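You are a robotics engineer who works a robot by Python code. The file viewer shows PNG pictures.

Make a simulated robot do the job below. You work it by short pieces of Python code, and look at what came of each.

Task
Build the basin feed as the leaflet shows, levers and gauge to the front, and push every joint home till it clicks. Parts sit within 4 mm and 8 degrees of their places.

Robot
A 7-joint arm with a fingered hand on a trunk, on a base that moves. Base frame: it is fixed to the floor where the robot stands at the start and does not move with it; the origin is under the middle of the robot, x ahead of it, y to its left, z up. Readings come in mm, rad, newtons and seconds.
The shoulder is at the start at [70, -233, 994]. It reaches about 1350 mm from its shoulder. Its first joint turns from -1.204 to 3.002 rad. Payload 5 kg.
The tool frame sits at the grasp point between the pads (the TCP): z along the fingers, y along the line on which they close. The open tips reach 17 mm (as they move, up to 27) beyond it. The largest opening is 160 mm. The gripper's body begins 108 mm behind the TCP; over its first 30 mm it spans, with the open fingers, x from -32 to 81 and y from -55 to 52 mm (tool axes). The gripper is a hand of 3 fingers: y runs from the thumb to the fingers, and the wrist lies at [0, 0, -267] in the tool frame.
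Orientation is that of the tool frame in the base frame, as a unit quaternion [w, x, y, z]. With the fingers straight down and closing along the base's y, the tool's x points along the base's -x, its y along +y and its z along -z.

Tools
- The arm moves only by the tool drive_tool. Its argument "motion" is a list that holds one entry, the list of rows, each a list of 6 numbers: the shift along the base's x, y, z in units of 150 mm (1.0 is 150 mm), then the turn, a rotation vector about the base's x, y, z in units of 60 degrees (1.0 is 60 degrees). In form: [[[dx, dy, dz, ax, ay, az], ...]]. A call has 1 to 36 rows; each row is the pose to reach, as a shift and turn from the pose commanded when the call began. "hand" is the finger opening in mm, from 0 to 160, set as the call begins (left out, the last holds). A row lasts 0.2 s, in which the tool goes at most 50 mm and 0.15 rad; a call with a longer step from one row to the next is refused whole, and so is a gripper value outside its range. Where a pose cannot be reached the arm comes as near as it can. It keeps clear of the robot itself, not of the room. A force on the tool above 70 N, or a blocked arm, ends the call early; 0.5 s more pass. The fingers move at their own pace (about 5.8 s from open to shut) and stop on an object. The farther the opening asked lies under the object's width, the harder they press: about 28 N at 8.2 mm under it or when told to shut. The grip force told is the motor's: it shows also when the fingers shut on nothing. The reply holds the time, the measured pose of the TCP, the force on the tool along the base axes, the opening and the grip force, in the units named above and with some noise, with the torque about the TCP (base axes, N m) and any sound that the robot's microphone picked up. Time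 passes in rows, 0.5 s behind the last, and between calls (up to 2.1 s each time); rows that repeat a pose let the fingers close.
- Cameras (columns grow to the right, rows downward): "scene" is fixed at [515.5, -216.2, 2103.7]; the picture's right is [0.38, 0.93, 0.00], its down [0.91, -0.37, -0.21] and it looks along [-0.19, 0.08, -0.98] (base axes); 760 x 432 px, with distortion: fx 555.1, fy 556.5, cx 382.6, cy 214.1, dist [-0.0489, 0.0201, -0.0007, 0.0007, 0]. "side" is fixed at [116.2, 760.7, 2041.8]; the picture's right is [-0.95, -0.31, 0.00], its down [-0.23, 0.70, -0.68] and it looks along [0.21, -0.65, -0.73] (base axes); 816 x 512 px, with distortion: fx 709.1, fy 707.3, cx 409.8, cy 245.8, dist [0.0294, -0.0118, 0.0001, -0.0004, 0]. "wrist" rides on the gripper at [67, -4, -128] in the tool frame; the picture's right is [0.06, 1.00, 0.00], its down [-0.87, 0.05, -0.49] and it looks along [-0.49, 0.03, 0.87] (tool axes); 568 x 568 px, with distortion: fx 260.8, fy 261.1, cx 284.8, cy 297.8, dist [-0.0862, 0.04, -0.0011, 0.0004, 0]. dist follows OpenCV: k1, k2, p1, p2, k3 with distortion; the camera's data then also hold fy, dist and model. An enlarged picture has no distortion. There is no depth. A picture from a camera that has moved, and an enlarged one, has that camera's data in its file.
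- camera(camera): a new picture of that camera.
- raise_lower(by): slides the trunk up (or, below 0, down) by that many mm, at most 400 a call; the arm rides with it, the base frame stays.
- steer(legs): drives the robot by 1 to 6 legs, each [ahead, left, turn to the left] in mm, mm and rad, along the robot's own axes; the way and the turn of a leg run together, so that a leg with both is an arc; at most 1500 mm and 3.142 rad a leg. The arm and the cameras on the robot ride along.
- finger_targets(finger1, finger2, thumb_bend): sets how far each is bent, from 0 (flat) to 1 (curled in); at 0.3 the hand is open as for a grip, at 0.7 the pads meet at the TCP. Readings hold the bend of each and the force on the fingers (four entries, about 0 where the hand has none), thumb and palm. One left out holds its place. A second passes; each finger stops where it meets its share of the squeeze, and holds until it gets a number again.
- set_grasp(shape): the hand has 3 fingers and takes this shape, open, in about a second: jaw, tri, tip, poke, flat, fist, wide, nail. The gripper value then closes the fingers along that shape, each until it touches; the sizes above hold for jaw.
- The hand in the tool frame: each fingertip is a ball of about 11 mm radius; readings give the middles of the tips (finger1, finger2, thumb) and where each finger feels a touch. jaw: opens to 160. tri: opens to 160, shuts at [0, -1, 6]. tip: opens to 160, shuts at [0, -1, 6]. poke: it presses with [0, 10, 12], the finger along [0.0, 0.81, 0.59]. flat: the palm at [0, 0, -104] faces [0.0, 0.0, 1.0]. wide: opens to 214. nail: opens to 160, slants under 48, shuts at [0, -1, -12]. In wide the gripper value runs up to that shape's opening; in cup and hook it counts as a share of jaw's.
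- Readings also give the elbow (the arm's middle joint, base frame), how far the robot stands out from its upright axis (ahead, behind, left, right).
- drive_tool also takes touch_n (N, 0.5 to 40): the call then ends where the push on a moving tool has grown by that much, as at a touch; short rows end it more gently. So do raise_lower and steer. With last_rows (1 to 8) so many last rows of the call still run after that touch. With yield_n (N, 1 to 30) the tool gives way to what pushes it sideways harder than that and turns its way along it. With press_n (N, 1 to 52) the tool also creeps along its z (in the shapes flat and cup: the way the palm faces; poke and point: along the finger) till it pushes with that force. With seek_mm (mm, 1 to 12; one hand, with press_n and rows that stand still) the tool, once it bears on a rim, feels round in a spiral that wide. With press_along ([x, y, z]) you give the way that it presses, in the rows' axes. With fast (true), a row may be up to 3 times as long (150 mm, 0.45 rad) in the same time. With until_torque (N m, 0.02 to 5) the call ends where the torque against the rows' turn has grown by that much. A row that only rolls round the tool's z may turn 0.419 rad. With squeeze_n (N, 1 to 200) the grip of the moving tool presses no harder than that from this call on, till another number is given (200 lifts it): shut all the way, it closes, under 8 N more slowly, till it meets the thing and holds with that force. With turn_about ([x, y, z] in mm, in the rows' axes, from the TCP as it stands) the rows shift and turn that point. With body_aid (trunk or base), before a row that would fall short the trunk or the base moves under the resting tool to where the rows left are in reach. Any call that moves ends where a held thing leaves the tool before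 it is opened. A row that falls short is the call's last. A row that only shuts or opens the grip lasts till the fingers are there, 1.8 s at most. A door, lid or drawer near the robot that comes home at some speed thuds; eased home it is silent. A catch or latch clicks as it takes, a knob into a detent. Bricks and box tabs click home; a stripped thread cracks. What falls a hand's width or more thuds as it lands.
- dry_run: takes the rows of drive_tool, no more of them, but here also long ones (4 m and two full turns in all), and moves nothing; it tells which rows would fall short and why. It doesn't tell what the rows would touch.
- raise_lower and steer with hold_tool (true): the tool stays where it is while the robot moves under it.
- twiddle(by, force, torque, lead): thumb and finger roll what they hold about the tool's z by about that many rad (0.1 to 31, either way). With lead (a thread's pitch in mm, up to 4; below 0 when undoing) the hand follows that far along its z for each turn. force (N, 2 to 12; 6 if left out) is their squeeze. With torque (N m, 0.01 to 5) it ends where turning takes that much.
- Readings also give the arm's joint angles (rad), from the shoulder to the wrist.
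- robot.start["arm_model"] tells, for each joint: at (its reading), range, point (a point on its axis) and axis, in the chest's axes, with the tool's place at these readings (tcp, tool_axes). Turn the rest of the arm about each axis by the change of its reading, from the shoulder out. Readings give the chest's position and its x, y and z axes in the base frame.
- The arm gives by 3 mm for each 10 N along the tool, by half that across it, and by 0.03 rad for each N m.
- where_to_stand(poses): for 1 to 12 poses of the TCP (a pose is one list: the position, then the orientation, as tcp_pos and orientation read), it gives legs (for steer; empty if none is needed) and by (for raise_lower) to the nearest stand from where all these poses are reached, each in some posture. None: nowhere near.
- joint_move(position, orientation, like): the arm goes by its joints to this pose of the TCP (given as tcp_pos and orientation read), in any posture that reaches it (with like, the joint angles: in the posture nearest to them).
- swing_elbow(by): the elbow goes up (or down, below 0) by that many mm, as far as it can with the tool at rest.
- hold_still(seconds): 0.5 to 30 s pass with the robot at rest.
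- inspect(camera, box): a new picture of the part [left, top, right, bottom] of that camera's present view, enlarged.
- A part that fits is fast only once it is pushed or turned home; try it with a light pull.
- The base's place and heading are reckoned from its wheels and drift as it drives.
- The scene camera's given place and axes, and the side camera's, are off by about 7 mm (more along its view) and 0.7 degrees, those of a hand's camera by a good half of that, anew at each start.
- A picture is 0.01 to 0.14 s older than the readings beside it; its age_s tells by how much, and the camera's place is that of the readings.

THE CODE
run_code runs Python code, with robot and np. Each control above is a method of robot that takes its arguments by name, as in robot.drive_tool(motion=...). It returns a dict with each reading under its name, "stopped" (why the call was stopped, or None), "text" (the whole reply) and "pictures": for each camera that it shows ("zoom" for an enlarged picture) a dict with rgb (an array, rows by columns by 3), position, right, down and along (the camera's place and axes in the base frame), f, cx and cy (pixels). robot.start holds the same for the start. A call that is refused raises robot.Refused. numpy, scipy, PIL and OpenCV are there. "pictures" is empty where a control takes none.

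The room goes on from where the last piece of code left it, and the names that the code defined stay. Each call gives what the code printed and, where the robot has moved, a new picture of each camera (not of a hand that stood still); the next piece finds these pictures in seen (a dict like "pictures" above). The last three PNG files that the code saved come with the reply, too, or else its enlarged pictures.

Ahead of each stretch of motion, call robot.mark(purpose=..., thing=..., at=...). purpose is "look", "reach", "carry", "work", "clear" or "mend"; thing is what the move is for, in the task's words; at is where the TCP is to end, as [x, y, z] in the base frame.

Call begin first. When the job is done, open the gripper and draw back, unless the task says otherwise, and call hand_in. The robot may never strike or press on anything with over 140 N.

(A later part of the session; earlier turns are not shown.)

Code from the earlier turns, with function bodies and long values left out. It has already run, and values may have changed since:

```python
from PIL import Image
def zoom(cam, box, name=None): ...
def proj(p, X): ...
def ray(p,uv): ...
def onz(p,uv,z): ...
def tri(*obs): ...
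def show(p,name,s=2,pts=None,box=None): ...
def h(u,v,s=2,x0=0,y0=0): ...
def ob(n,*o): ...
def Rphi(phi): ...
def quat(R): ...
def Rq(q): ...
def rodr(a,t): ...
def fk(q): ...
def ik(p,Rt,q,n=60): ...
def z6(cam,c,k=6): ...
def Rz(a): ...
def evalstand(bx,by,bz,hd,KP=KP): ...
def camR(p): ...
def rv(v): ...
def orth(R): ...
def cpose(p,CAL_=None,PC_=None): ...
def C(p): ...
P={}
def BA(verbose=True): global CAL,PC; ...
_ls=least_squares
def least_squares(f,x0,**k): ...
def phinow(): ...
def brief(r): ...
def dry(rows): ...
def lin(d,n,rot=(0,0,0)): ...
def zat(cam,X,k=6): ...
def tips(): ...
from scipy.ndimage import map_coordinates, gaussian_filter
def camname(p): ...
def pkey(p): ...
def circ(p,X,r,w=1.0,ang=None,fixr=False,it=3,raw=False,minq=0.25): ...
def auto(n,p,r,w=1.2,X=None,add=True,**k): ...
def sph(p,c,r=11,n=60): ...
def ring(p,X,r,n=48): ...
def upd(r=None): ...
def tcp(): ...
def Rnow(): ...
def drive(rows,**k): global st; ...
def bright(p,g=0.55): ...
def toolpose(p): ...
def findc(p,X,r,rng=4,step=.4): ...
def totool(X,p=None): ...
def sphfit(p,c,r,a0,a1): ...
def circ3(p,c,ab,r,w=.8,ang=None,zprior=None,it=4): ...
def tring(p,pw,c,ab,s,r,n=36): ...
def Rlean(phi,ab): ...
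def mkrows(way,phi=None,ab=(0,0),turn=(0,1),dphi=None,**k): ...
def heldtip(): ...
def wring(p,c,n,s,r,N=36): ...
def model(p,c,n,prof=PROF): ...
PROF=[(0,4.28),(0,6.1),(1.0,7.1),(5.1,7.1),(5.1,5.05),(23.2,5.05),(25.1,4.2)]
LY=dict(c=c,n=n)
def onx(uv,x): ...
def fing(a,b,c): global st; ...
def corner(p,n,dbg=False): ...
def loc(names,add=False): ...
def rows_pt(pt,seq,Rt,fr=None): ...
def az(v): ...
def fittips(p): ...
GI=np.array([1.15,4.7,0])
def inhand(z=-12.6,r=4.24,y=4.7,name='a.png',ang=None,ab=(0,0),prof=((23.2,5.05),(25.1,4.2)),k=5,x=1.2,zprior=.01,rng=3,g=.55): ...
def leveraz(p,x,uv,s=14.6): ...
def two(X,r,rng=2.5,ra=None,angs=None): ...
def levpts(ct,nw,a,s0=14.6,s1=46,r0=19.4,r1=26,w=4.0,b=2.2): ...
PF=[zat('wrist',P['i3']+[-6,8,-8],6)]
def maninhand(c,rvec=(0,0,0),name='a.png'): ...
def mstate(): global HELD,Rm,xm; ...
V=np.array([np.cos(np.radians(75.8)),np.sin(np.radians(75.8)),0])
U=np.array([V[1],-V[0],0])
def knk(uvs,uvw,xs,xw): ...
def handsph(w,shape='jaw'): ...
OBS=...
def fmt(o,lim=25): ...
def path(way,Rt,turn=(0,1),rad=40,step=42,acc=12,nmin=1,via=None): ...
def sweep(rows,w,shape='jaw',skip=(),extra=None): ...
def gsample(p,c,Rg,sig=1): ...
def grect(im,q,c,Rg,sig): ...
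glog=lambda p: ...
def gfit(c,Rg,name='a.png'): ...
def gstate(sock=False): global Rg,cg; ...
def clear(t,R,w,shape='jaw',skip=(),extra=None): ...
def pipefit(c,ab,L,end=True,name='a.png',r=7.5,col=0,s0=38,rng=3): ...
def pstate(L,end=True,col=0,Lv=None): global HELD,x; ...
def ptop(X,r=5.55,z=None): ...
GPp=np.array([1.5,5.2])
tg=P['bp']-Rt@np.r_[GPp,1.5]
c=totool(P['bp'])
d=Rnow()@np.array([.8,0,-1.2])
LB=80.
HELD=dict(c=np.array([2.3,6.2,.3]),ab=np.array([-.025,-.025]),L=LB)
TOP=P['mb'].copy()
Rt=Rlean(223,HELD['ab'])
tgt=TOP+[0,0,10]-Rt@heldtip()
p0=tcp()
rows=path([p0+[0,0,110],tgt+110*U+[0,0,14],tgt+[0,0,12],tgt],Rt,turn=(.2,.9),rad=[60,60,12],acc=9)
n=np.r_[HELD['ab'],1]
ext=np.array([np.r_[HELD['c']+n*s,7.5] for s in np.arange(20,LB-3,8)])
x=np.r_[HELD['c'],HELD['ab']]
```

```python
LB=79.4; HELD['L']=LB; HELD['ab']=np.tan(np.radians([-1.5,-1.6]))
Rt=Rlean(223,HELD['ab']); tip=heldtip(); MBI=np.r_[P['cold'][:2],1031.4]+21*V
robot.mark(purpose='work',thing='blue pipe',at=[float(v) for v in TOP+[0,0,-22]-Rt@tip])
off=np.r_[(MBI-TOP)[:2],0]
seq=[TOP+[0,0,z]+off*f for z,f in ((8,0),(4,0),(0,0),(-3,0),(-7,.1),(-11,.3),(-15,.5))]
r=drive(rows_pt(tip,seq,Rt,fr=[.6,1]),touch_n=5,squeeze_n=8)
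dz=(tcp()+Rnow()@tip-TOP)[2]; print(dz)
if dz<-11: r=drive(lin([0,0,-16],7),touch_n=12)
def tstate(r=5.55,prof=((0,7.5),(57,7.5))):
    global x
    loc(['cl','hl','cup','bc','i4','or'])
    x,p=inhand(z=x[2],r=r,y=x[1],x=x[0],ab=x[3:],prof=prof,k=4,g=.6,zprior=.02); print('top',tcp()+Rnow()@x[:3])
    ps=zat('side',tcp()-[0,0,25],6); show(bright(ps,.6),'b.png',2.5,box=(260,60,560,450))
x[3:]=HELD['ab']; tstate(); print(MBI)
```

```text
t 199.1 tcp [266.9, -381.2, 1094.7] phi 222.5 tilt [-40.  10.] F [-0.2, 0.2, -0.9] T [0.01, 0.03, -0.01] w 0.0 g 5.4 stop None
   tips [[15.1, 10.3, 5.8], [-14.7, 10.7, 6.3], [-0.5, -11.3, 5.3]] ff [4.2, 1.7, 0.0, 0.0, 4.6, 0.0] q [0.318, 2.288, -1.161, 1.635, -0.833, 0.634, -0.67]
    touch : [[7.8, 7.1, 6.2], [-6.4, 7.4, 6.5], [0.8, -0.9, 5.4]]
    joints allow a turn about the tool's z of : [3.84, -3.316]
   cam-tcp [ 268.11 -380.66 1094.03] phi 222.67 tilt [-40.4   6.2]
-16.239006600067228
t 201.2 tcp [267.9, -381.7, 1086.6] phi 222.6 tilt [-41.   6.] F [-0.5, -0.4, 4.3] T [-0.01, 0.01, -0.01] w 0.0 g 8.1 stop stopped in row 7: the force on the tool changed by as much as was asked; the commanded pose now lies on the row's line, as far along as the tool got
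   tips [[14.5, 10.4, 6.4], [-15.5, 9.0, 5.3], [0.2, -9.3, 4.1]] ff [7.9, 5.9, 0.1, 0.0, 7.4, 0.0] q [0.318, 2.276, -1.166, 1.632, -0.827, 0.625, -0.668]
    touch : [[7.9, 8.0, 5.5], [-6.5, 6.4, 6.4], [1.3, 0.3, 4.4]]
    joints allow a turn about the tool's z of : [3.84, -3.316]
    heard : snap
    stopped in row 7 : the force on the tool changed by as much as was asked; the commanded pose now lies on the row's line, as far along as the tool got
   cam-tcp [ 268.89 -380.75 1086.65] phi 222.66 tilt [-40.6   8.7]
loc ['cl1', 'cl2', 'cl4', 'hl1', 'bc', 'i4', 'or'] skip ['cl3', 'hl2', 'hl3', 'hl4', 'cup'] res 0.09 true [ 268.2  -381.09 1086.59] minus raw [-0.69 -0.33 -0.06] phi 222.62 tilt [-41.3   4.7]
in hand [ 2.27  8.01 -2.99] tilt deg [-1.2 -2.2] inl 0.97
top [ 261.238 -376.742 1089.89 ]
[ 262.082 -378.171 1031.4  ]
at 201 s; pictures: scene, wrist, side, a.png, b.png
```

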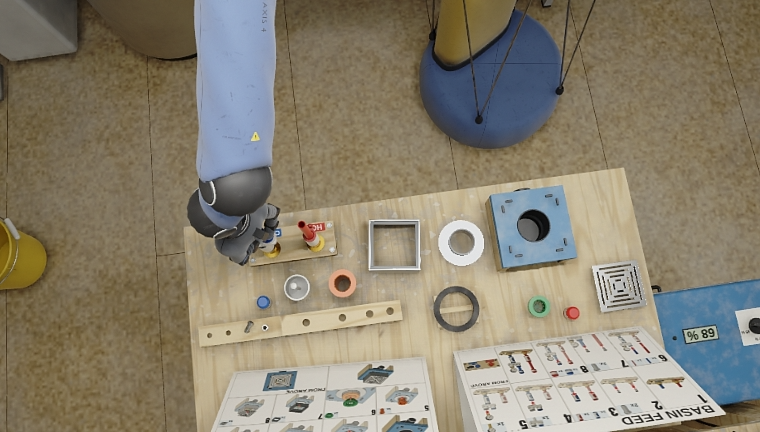

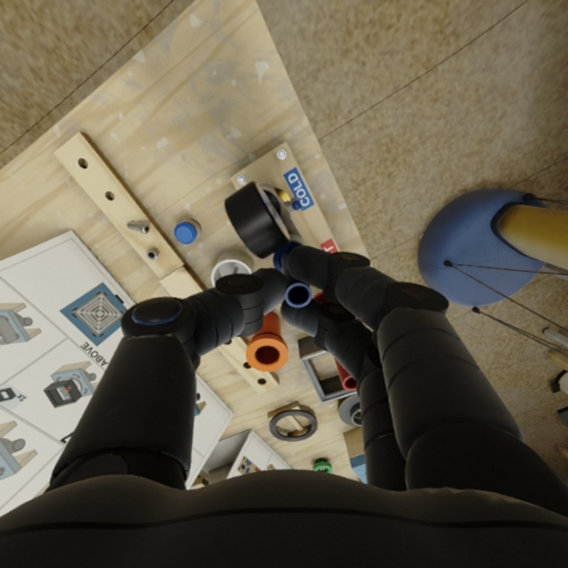

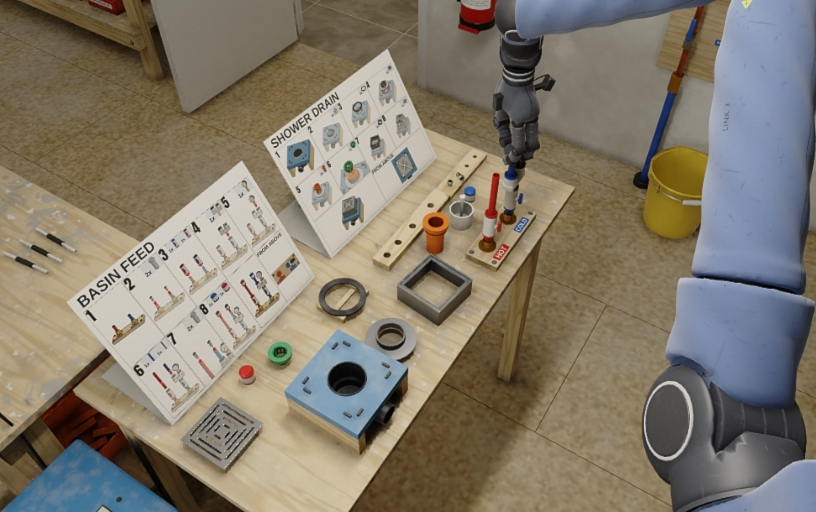

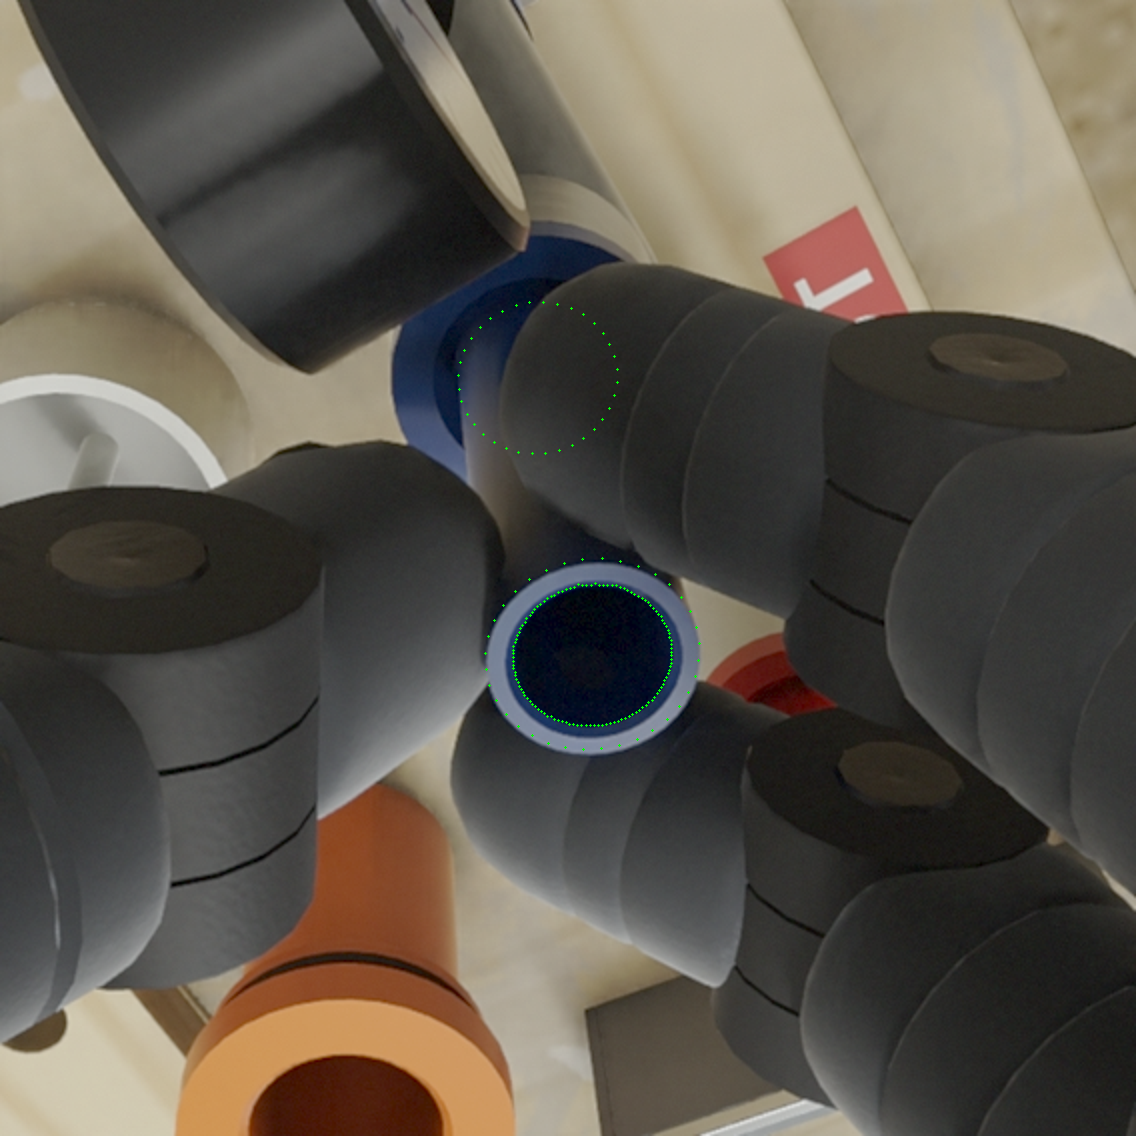

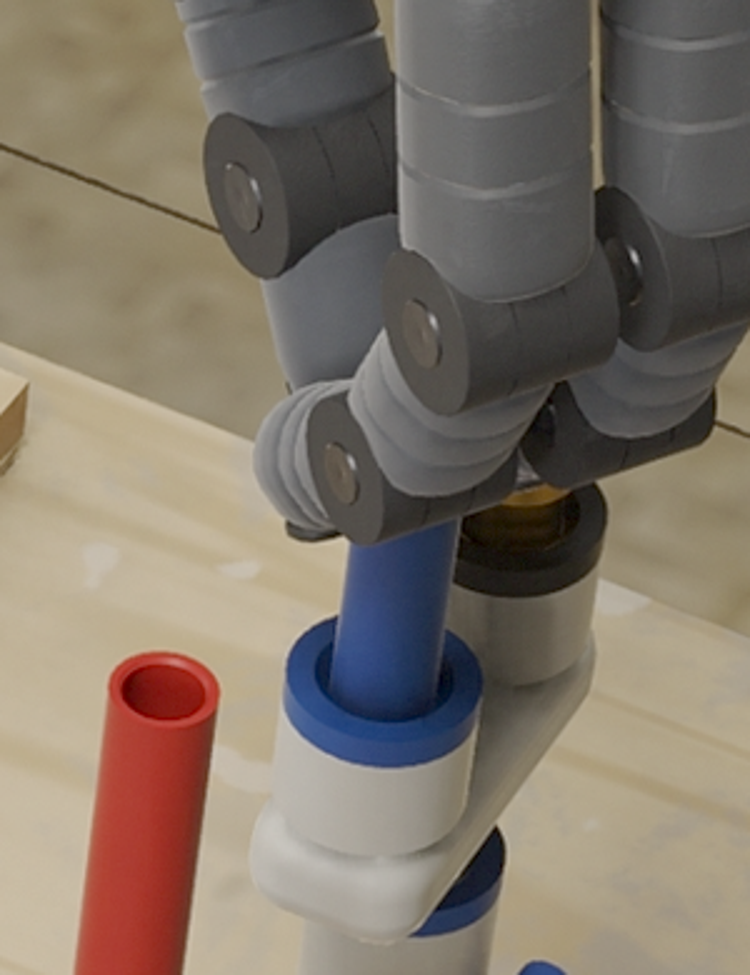

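```python
r=drive(lin([.8,-2.4,4.5],2))
x[2]+=1.2; tstate()
if 'heard' not in r and r['ft_force'][2]<-1.5:
    robot.mark(purpose='clear',thing='blue pipe',at=[float(v) for v in tcp()+[0,0,40]])
    y_=Rnow()[:,1]*3; y_[2]=0
    r=drive([np.r_[(y_*f+[0,0,s])/150,0,0,0] for f,s in ((0,-1),(.3,-1),(1,4),(1,19),(1,38))],hand=22)
    loc(['cl','hl','cup','bc','i4','or'])
    P['bpt']=ptop(np.r_[MBI[:2],1088.6]); print(P['bpt']-MBI); OBS['bpt']=(P['bpt']+[0,0,.7],7.5)
```

```text
t 201.8 tcp [267.8, -383.9, 1088.5] phi 222.6 tilt [-41.   6.] F [-0.2, 0.1, -3.3] T [0.0, 0.0, 0.0] w 0.0 g 7.6 stop None
   tips [[14.5, 10.4, 6.4], [-14.3, 8.8, 5.2], [-0.2, -10.5, 4.3]] ff [7.2, 5.1, 0.0, 0.0, 5.5, 0.0] q [0.316, 2.278, -1.164, 1.628, -0.829, 0.63, -0.672]
    touch : [[8.2, 8.5, 7.8], [-7.3, 7.2, 6.3], [1.2, 0.5, 3.8]]
    joints allow a turn about the tool's z of : [3.84, -3.316]
   cam-tcp [ 268.49 -385.19 1088.04] phi 222.70 tilt [-41.1   9. ]
loc ['cl1', 'cl2', 'cl4', 'hl1', 'bc', 'i4'] skip ['cl3', 'hl2', 'hl3', 'hl4', 'cup', 'or'] res 0.09 true [ 268.31 -384.23 1088.5 ] minus raw [-0.18  0.96  0.46] phi 222.64 tilt [-39.9   8.6]
in hand [ 2.4   7.72 -1.75] tilt deg [-1.3 -1.5] inl 0.96
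top [ 261.402 -380.188 1090.559]
t 204.5 tcp [265.7, -382.1, 1129.0] phi 222.6 tilt [-40.   8.] F [-0.3, -0.9, -0.3] T [0.02, 0.01, -0.02] w 23.8 g 0.2 stop None
   tips [[15.4, 21.2, 6.4], [-15.6, 21.4, 6.3], [0.3, -23.0, 5.0]] ff [0.1, 0.1, 0.0, 0.0, 0.0, 0.0] q [0.304, 2.327, -1.138, 1.628, -0.852, 0.679, -0.684]
    joints allow a turn about the tool's z of : [3.84, -3.316]
   cam-tcp [ 266.01 -381.81 1128.76] phi 222.63 tilt [-40.6   6.9]
loc ['cl1', 'cl2', 'cl4', 'hl1', 'hl4', 'bc', 'i4'] skip ['cl3', 'hl2', 'hl3', 'cup', 'or'] res 0.11 true [ 266.52 -380.99 1129.07] minus raw [0.51 0.82 0.32] phi 222.60 tilt [-39.6   6.6]
in hand [ 1.89  3.45 38.03] tilt deg [-1.1 -1.9] inl 1.00
top [ 261.29 -379.48 1091.23] on z [ 261.88 -378.65 1088.6 ] axis [-0.004 -0.004 -1.001]
[-0.197 -0.481 57.2  ]
at 204 s; pictures: scene, wrist, side, a.png, b.png
```

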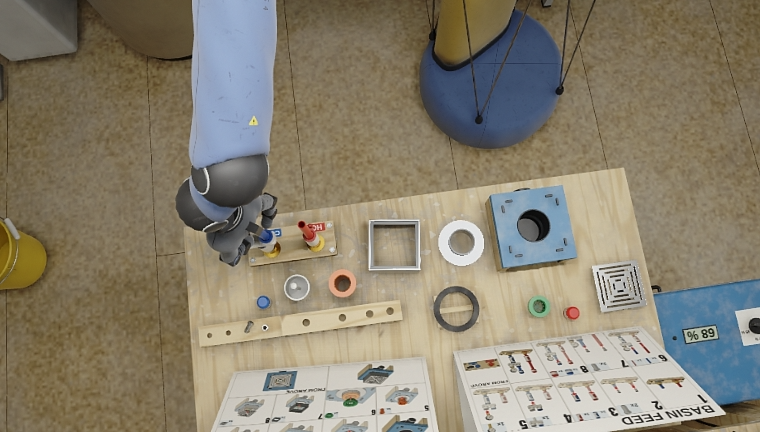

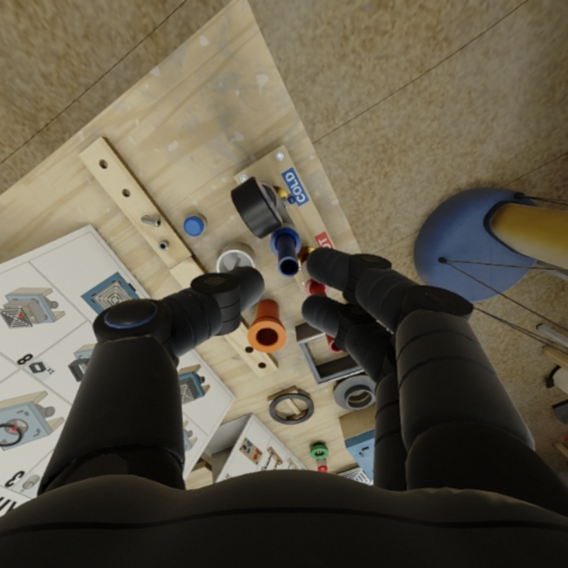

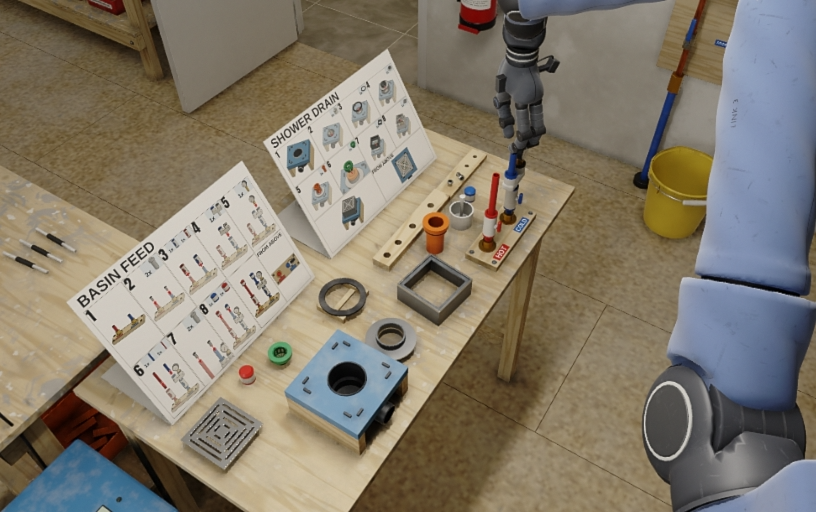

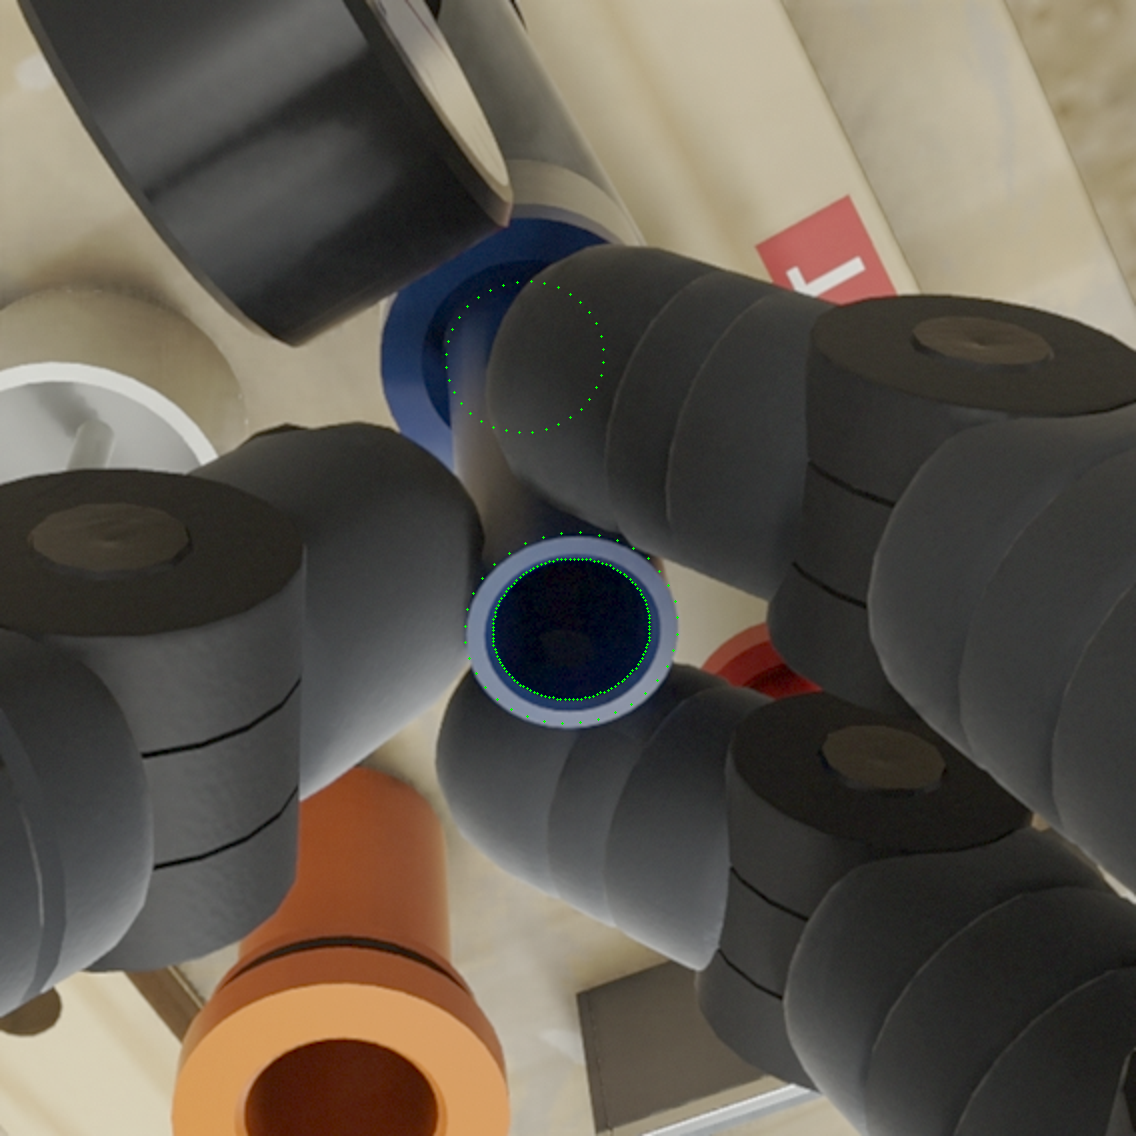

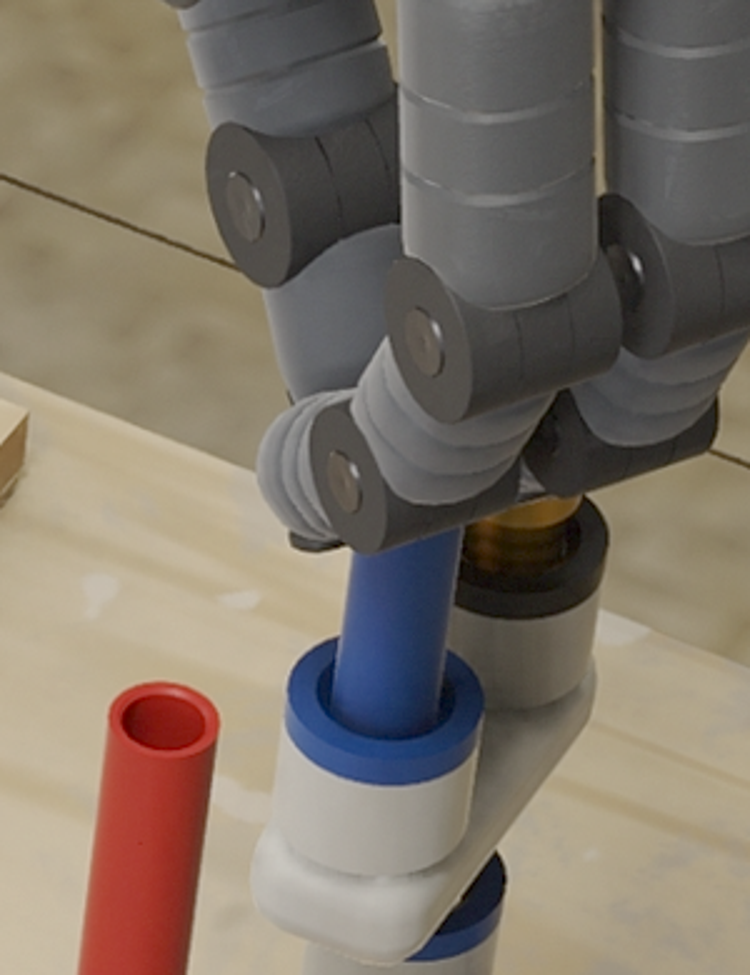

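```python
print(PROF, LY if 'LY' in globals() else None)
def axis(azd,el): a,e=np.radians(azd),np.radians(el); return np.array([np.cos(a)*np.cos(e),np.sin(a)*np.cos(e),np.sin(e)])
FC=P['i3']*[1,1,0]+[-12.7,16.4,872.8+8.4]; FN=-axis(126.4,9)
pa=zat('scene',FC+FN*12); pb=zat('side',FC+FN*12); PF=[PF[0],pa,pb]
def trip(ps_,c,n,name='a.png',hw=22,size=600):
    ims=[]
    for p in ps_:
        q=C(p); uv=proj(q,c+n*12)[0]; k=np.linalg.norm(proj(q,c+n*12+q['right'])[0]-uv)*hw
        ims.append(show(bright(p,.7),None,size/(2*k),pts=model(p,c,n),box=(uv[0]-k,uv[1]-k,uv[0]+k,uv[1]+k)))
    I=Image.new('RGB',(size*len(ims),size))
    for i,im in enumerate(ims): I.paste(im,(size*i,0))
    I.save(name)
trip(PF,FC,FN)
```

```text
[(0, 4.28), (0, 6.1), (1.0, 7.1), (5.1, 7.1), (5.1, 5.05), (23.2, 5.05), (25.1, 4.2)] {'c': array([ 396.259, -493.538,  881.501]), 'n': array([ 0.586, -0.795, -0.157])}
at 204 s; pictures: a.png
```

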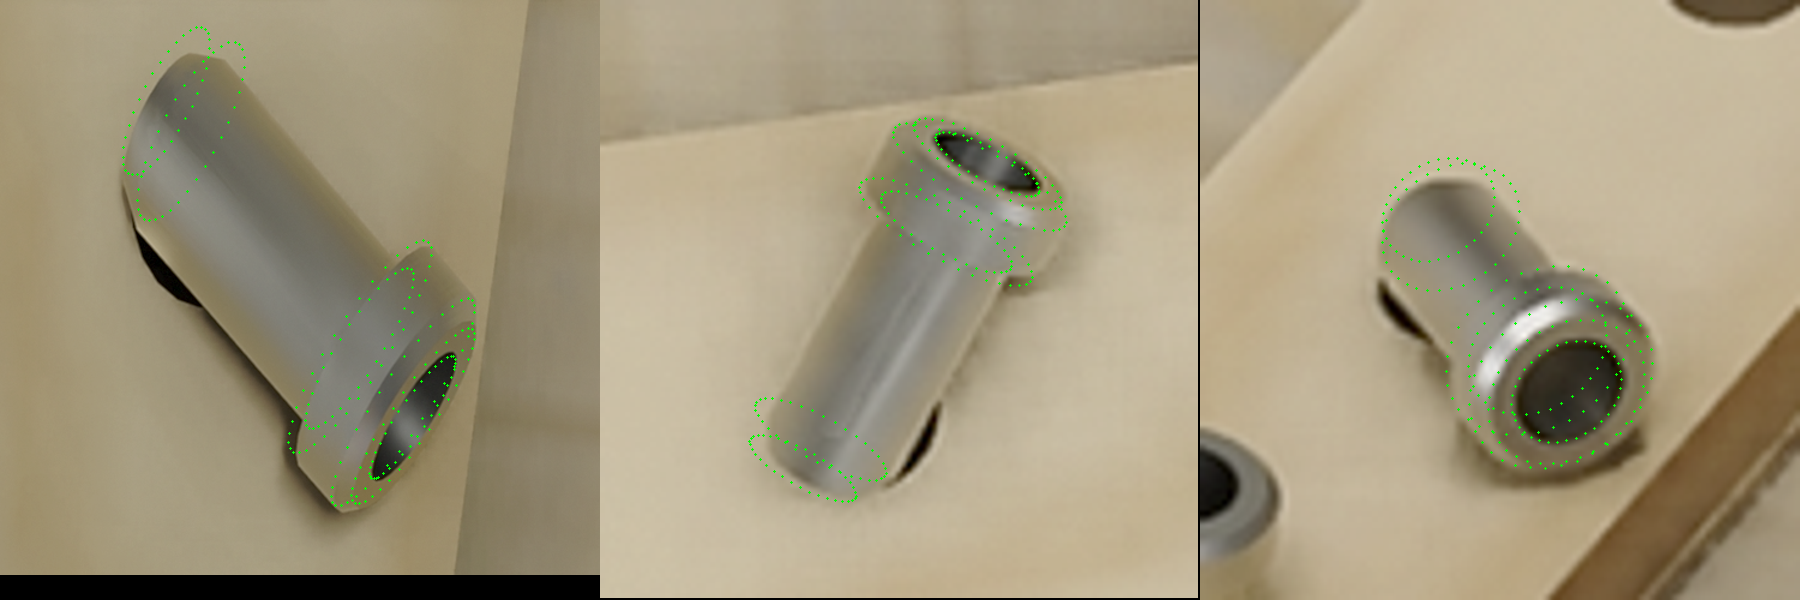

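```python
def ipts(o,c,n):
    """outline points and normals of the insert seen from o"""
    n=n/np.linalg.norm(n); e=o-c; f=e@n; e=e-n*f; D=np.linalg.norm(e); e/=D; g=np.cross(n,e); B=[];N=[]
    for ss,r_ in ((np.linspace(9,22.5,16),5.05),(np.linspace(1.5,4.6,4),7.1)):
        ca=r_/D; sa=np.sqrt(1-ca*ca)
        for s in ss:
            for sg in (1,-1): u=ca*e+sg*sa*g; B.append(c+s*n+r_*u); N.append(u)
    for s,r_,A in ((0,4.24,np.arange(0,360,10)),(23.2,5.05,np.r_[-70:-39:10,40:71:10]),(25.1,4.2,np.arange(-30,31,10))):
        for an in np.radians(A): u=np.cos(an)*e+np.sin(an)*g; X=c+s*n+r_*u; m=np.cross(np.cross(n,u),X-o); B.append(X); N.append(m/np.linalg.norm(m))
    return np.array(B),np.array(N)
def ifit(pics,c,n,ws=(1.5,.8,.5,.35),mask=None):
    c=np.array(c,float); n=np.array(n,float); n/=np.linalg.norm(n); ims=[gaussian_filter(np.sqrt(p['rgb'].astype(float)),(.7,.7,0)) for p in pics]; Q=[C(p) for p in pics]
    ims=[np.dstack([im.mean(2),(im[...,0]-im[...,2])*2]) for im in ims]
    for w in ws:
        e1=np.cross(n,[.3,.5,.8]); e1/=np.linalg.norm(e1); e2=np.cross(n,e1); E=[]; M=[]
        for i,(q,im) in enumerate(zip(Q,ims)):
            B,N=ipts(q['position'],c,n); s=np.linspace(-w,w,41); uv=proj(q,(B[:,None]+N[:,None]*s[None,:,None]).reshape(-1,3))
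            v=np.stack([map_coordinates(im[...,k],[uv[:,1],uv[:,0]],order=1,mode='nearest') for k in range(2)],1).reshape(len(B),41,2)
            j=gaussian_filter(np.linalg.norm(np.gradient(v,axis=1),axis=2),(0,1.5)).argmax(1); E.append(uv.reshape(len(B),41,2)[np.arange(len(B)),j]); m=(j>0)&(j<40)
            d=(q['position']-c); ca=d@n/np.linalg.norm(d)
            if ca>-.1: m[40:76]=False
            if ca<-.45: m[84:]=False
            else: m[76:84]=False
            if mask is not None and mask[i] is not None: m&=mask[i](B,q['position'])
            M.append(m)
        def f(x):
            r=[x*[.05,.05,.05,1,1]]
            for q,e,m in zip(Q,E,M):
                B,N=ipts(q['position'],c+x[:3],n+e1*x[3]+e2*x[4]); u0=proj(q,B); u1=proj(q,B+N)-u0; r.append((((e-u0)*u1).sum(1)/(u1**2).sum(1))[m])
            return np.concatenate(r)
        s=_ls(f,np.zeros(5),loss='cauchy',f_scale=w*.2,x_scale=[1,1,1,.05,.05]); c=c+s.x[:3]; n=n+e1*s.x[3]+e2*s.x[4]; n/=np.linalg.norm(n)
    print('insert face',c.round(2),'axis',n.round(3),'az %.1f dip %.1f'%(az(-n),np.degrees(np.arcsin(-n[2]))),'inl %.2f'%(abs(s.fun)<.15).mean(),[int(m.sum()) for m in M]); return c,n
FC,FN=ifit(PF,FC,-axis(125.5,12)); trip(PF,FC,FN)
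```

```text
insert face [ 393.   -494.07  881.29] axis [ 0.617 -0.76  -0.205] az 129.1 dip 11.9 inl 0.76 [78, 74, 81]
at 204 s; pictures: a.png
```

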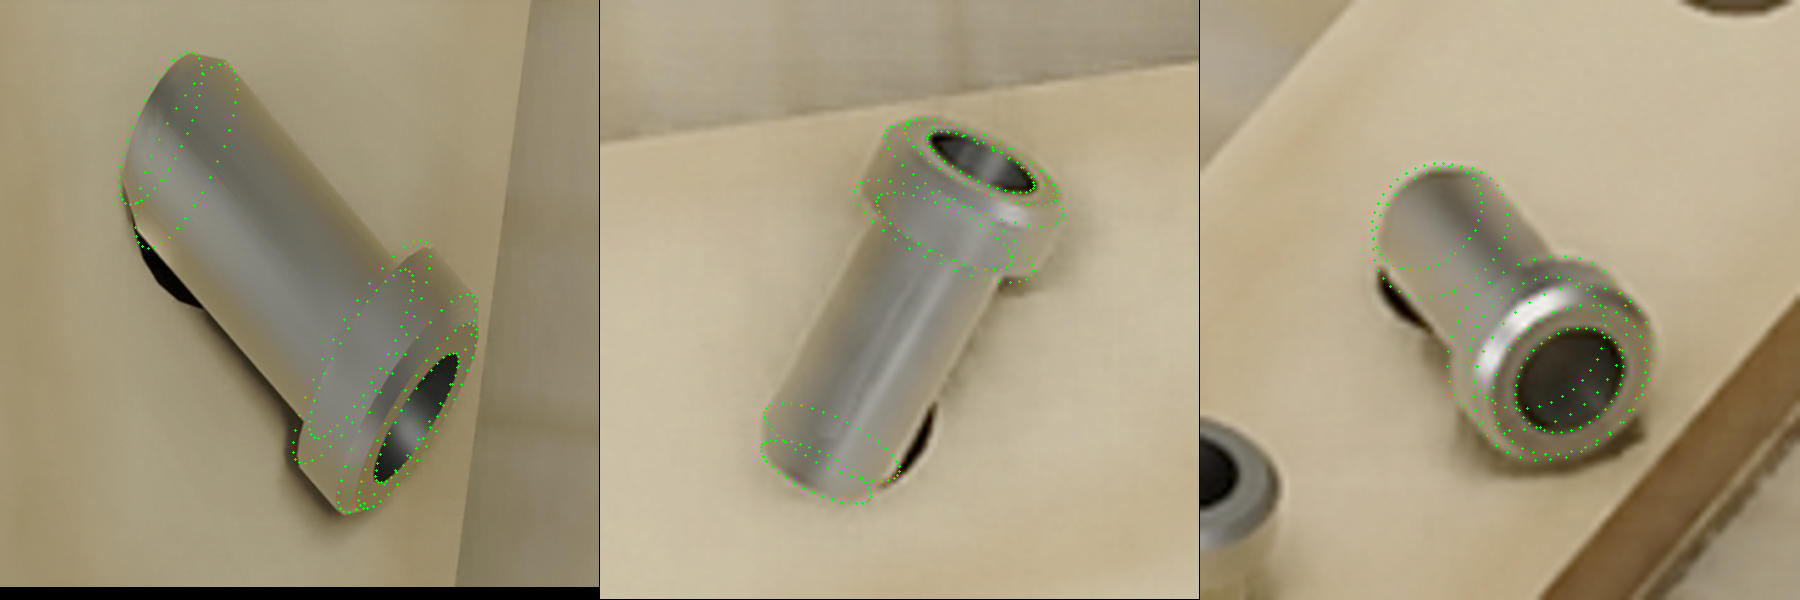

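```python
_clear1=clear; FALL=[True]
def clear(t,R,w,shape='jaw',skip=(),extra=None):
    o=_clear1(t,R,w,shape,skip,extra); S=handsph(w,shape)
    if extra is not None: S=np.r_[S,extra]
    X=t+S[:,:3]@R.T
    if FALL[0] and 'fall' not in skip: o['fall']=min((np.linalg.norm(X-(FC+FN*s),axis=1)-S[:,3]-r_).min() for s,r_ in ((3,7.5),(9,5.3),(14,5.3),(18,5.3),(22,5.6)))
    return o
for ph in (150,160,170,185,195,200,205,210,215,223,230):
    Rt=Rphi(ph); print(ph,fmt(clear(P['i4']-Rt@np.r_[GI[:2],-12.6],Rt,14,'nail'),15))
for ph in (205,215,223,230):
    Rt=Rlean(ph,(0,-.035)); print(ph,[fmt(clear(P['bpt']+[0,0,5.8]-Rt@np.r_[GI[:2],-12.6],Rt,w,'nail'),25) for w in (0,14)])
```

```text
150 {'fall': -11.4, 'rack2': -3.0, 'rack': -0.7, 'i4': 1.7, 'table': 12.8}
160 {'fall': -7.4, 'rack2': -3.0, 'rack': -0.3, 'i4': 1.7, 'table': 12.8}
170 {'fall': -5.0, 'rack2': -3.0, 'rack': -0.3, 'i4': 1.7, 'table': 12.8}
185 {'rack2': -3.0, 'rack': -0.7, 'fall': 0.2, 'i4': 1.7, 'bc': 12.5, 'table': 12.8}
195 {'rack2': -3.0, 'rack': -0.8, 'i4': 1.7, 'fall': 4.8, 'bc': 7.7, 'table': 12.8}
200 {'rack2': -3.0, 'rack': -0.8, 'i4': 1.7, 'bc': 5.0, 'fall': 7.8, 'table': 12.8}
205 {'rack2': -3.0, 'rack': -0.6, 'i4': 1.7, 'bc': 2.1, 'fall': 10.4, 'table': 12.8}
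210 {'rack2': -3.0, 'bc': -1.1, 'rack': -0.3, 'i4': 1.7, 'fall': 12.2, 'table': 12.8}
215 {'bc': -4.7, 'rack2': -3.0, 'rack': -0.1, 'i4': 1.7, 'fall': 10.5, 'table': 12.8}
223 {'bc': -7.9, 'rack2': -3.0, 'rack': 0.7, 'i4': 1.7, 'fall': 7.9, 'table': 12.8}
230 {'bc': -8.7, 'rack2': -2.6, 'rack': 1.6, 'i4': 1.7, 'fall': 5.6, 'table': 12.8}
205 [{'bpt': -1.8, 'gauge': 3.5}, {'bpt': 1.6, 'gauge': 2.0, 'rpt': 23.8}]
215 [{'bpt': -1.8, 'gauge': 6.3}, {'bpt': 1.6, 'gauge': 5.3}]
223 [{'bpt': -1.8, 'gauge': 8.4}, {'bpt': 1.6, 'gauge': 8.0}]
230 [{'bpt': -1.8, 'gauge': 7.8}, {'bpt': 1.6, 'gauge': 10.5}]
at 204 s; pictures: none, as the robot has not moved
```

```python
Rt=Rphi(200); tg=P['i4']-Rt@np.r_[GI[:2],-12.6]
robot.mark(purpose='reach',thing='pipe insert',at=[float(v) for v in tg])
rows=path([tcp()+[95,-50,0],tg+[0,0,130],tg+[0,0,22]],Rt,turn=(0.1,.8),rad=[50,60],acc=5,step=16,nmin=24); sweep(rows[:8],160,'jaw'); sweep(rows[:16],100,'jaw'); sweep(rows,40,'nail'); sweep(rows,14,'nail')
st=robot.set_grasp(shape='nail'); brief(st)
r=drive(rows,hand=14,squeeze_n=25)
loc(['cl','hl','cup','bc','i4','or'])
print('i4 in tool',totool(P['i4']))
ps=zat('side',tcp()+[0,0,20],6); show(bright(ps,.6),'b.png',2)
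pw=z6('wrist',(284,300),1.3); show(bright(pw,.5),'a.png',2.5)
print(two(P['bpt'],5.55),two(P['rpt'],5.55))
```

```text
8 rows, clearances {'bpt': 21.2}
16 rows, clearances {'bpt': 22.7}
25 rows, clearances {'bc': 13.6, 'rack': 15.5, 'i4': 18.7, 'rack2': 19.0, 'fall': 20.0, 'cup': 24.0, 'knob': 24.6}
25 rows, clearances {'i4': 11.4, 'bc': 14.5, 'rack2': 19.0, 'rack': 19.4, 'fall': 19.9}
t 205.4 tcp [265.6, -381.7, 1129.4] phi 222.6 tilt [-40.   8.] F [0.2, 0.6, 0.3] T [0.02, 0.0, -0.02] w 159.0 g 0.1 stop None
   tips [[15.4, 87.7, 6.9], [-14.7, 87.9, 7.2], [0.8, -90.7, 6.1]] ff [0.0, 0.0, 0.0, 0.0, 0.0, 0.0] q [0.304, 2.327, -1.138, 1.628, -0.852, 0.679, -0.684]
t 211.5 tcp [417.5, -474.2, 896.7] phi 200.5 tilt [0. 0.] F [-0.1, 0.4, -0.6] T [0.0, 0.03, 0.0] w 14.5 g 0.0 stop None
   tips [[14.7, 17.7, -12.2], [-15.0, 17.4, -12.2], [-0.4, -18.8, -12.5]] ff [0.1, 0.0, 0.1, 0.0, 0.1, 0.0] q [-0.054, 1.834, -0.813, 1.079, -0.864, 0.607, -0.414]
    joints allow a turn about the tool's z of : [3.665, -3.84]
   cam-tcp [ 417.64 -474.52  896.71] phi 200.52 tilt [-0.4 -2.6]
loc ['cup', 'bc', 'i4'] skip [] res 0.06 true [ 417.41 -474.65  897.12] minus raw [-0.23 -0.13  0.41] phi 200.39 tilt [-1.2 -3.1]
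i4 in tool [-0.296  5.492 10.022]
   scene [ 259.67 -376.1  1088.6 ] r 5.62 inl 0.39
   side [ 261.79 -379.75 1088.6 ] r 5.52 inl 1.00
  two [ 260.94 -375.39 1092.41] [0.3, 0.3]
   scene [ 280.45 -299.99 1088.55] r 5.64 inl 0.97
   side [ 280.4  -299.99 1088.55] r 5.63 inl 1.00
  two [ 280.42 -300.   1088.53] [0.0, 0.0]
[ 260.944 -375.389 1092.415] [ 280.424 -300.003 1088.527]
at 211 s; pictures: scene, wrist, side, b.png, a.png
```

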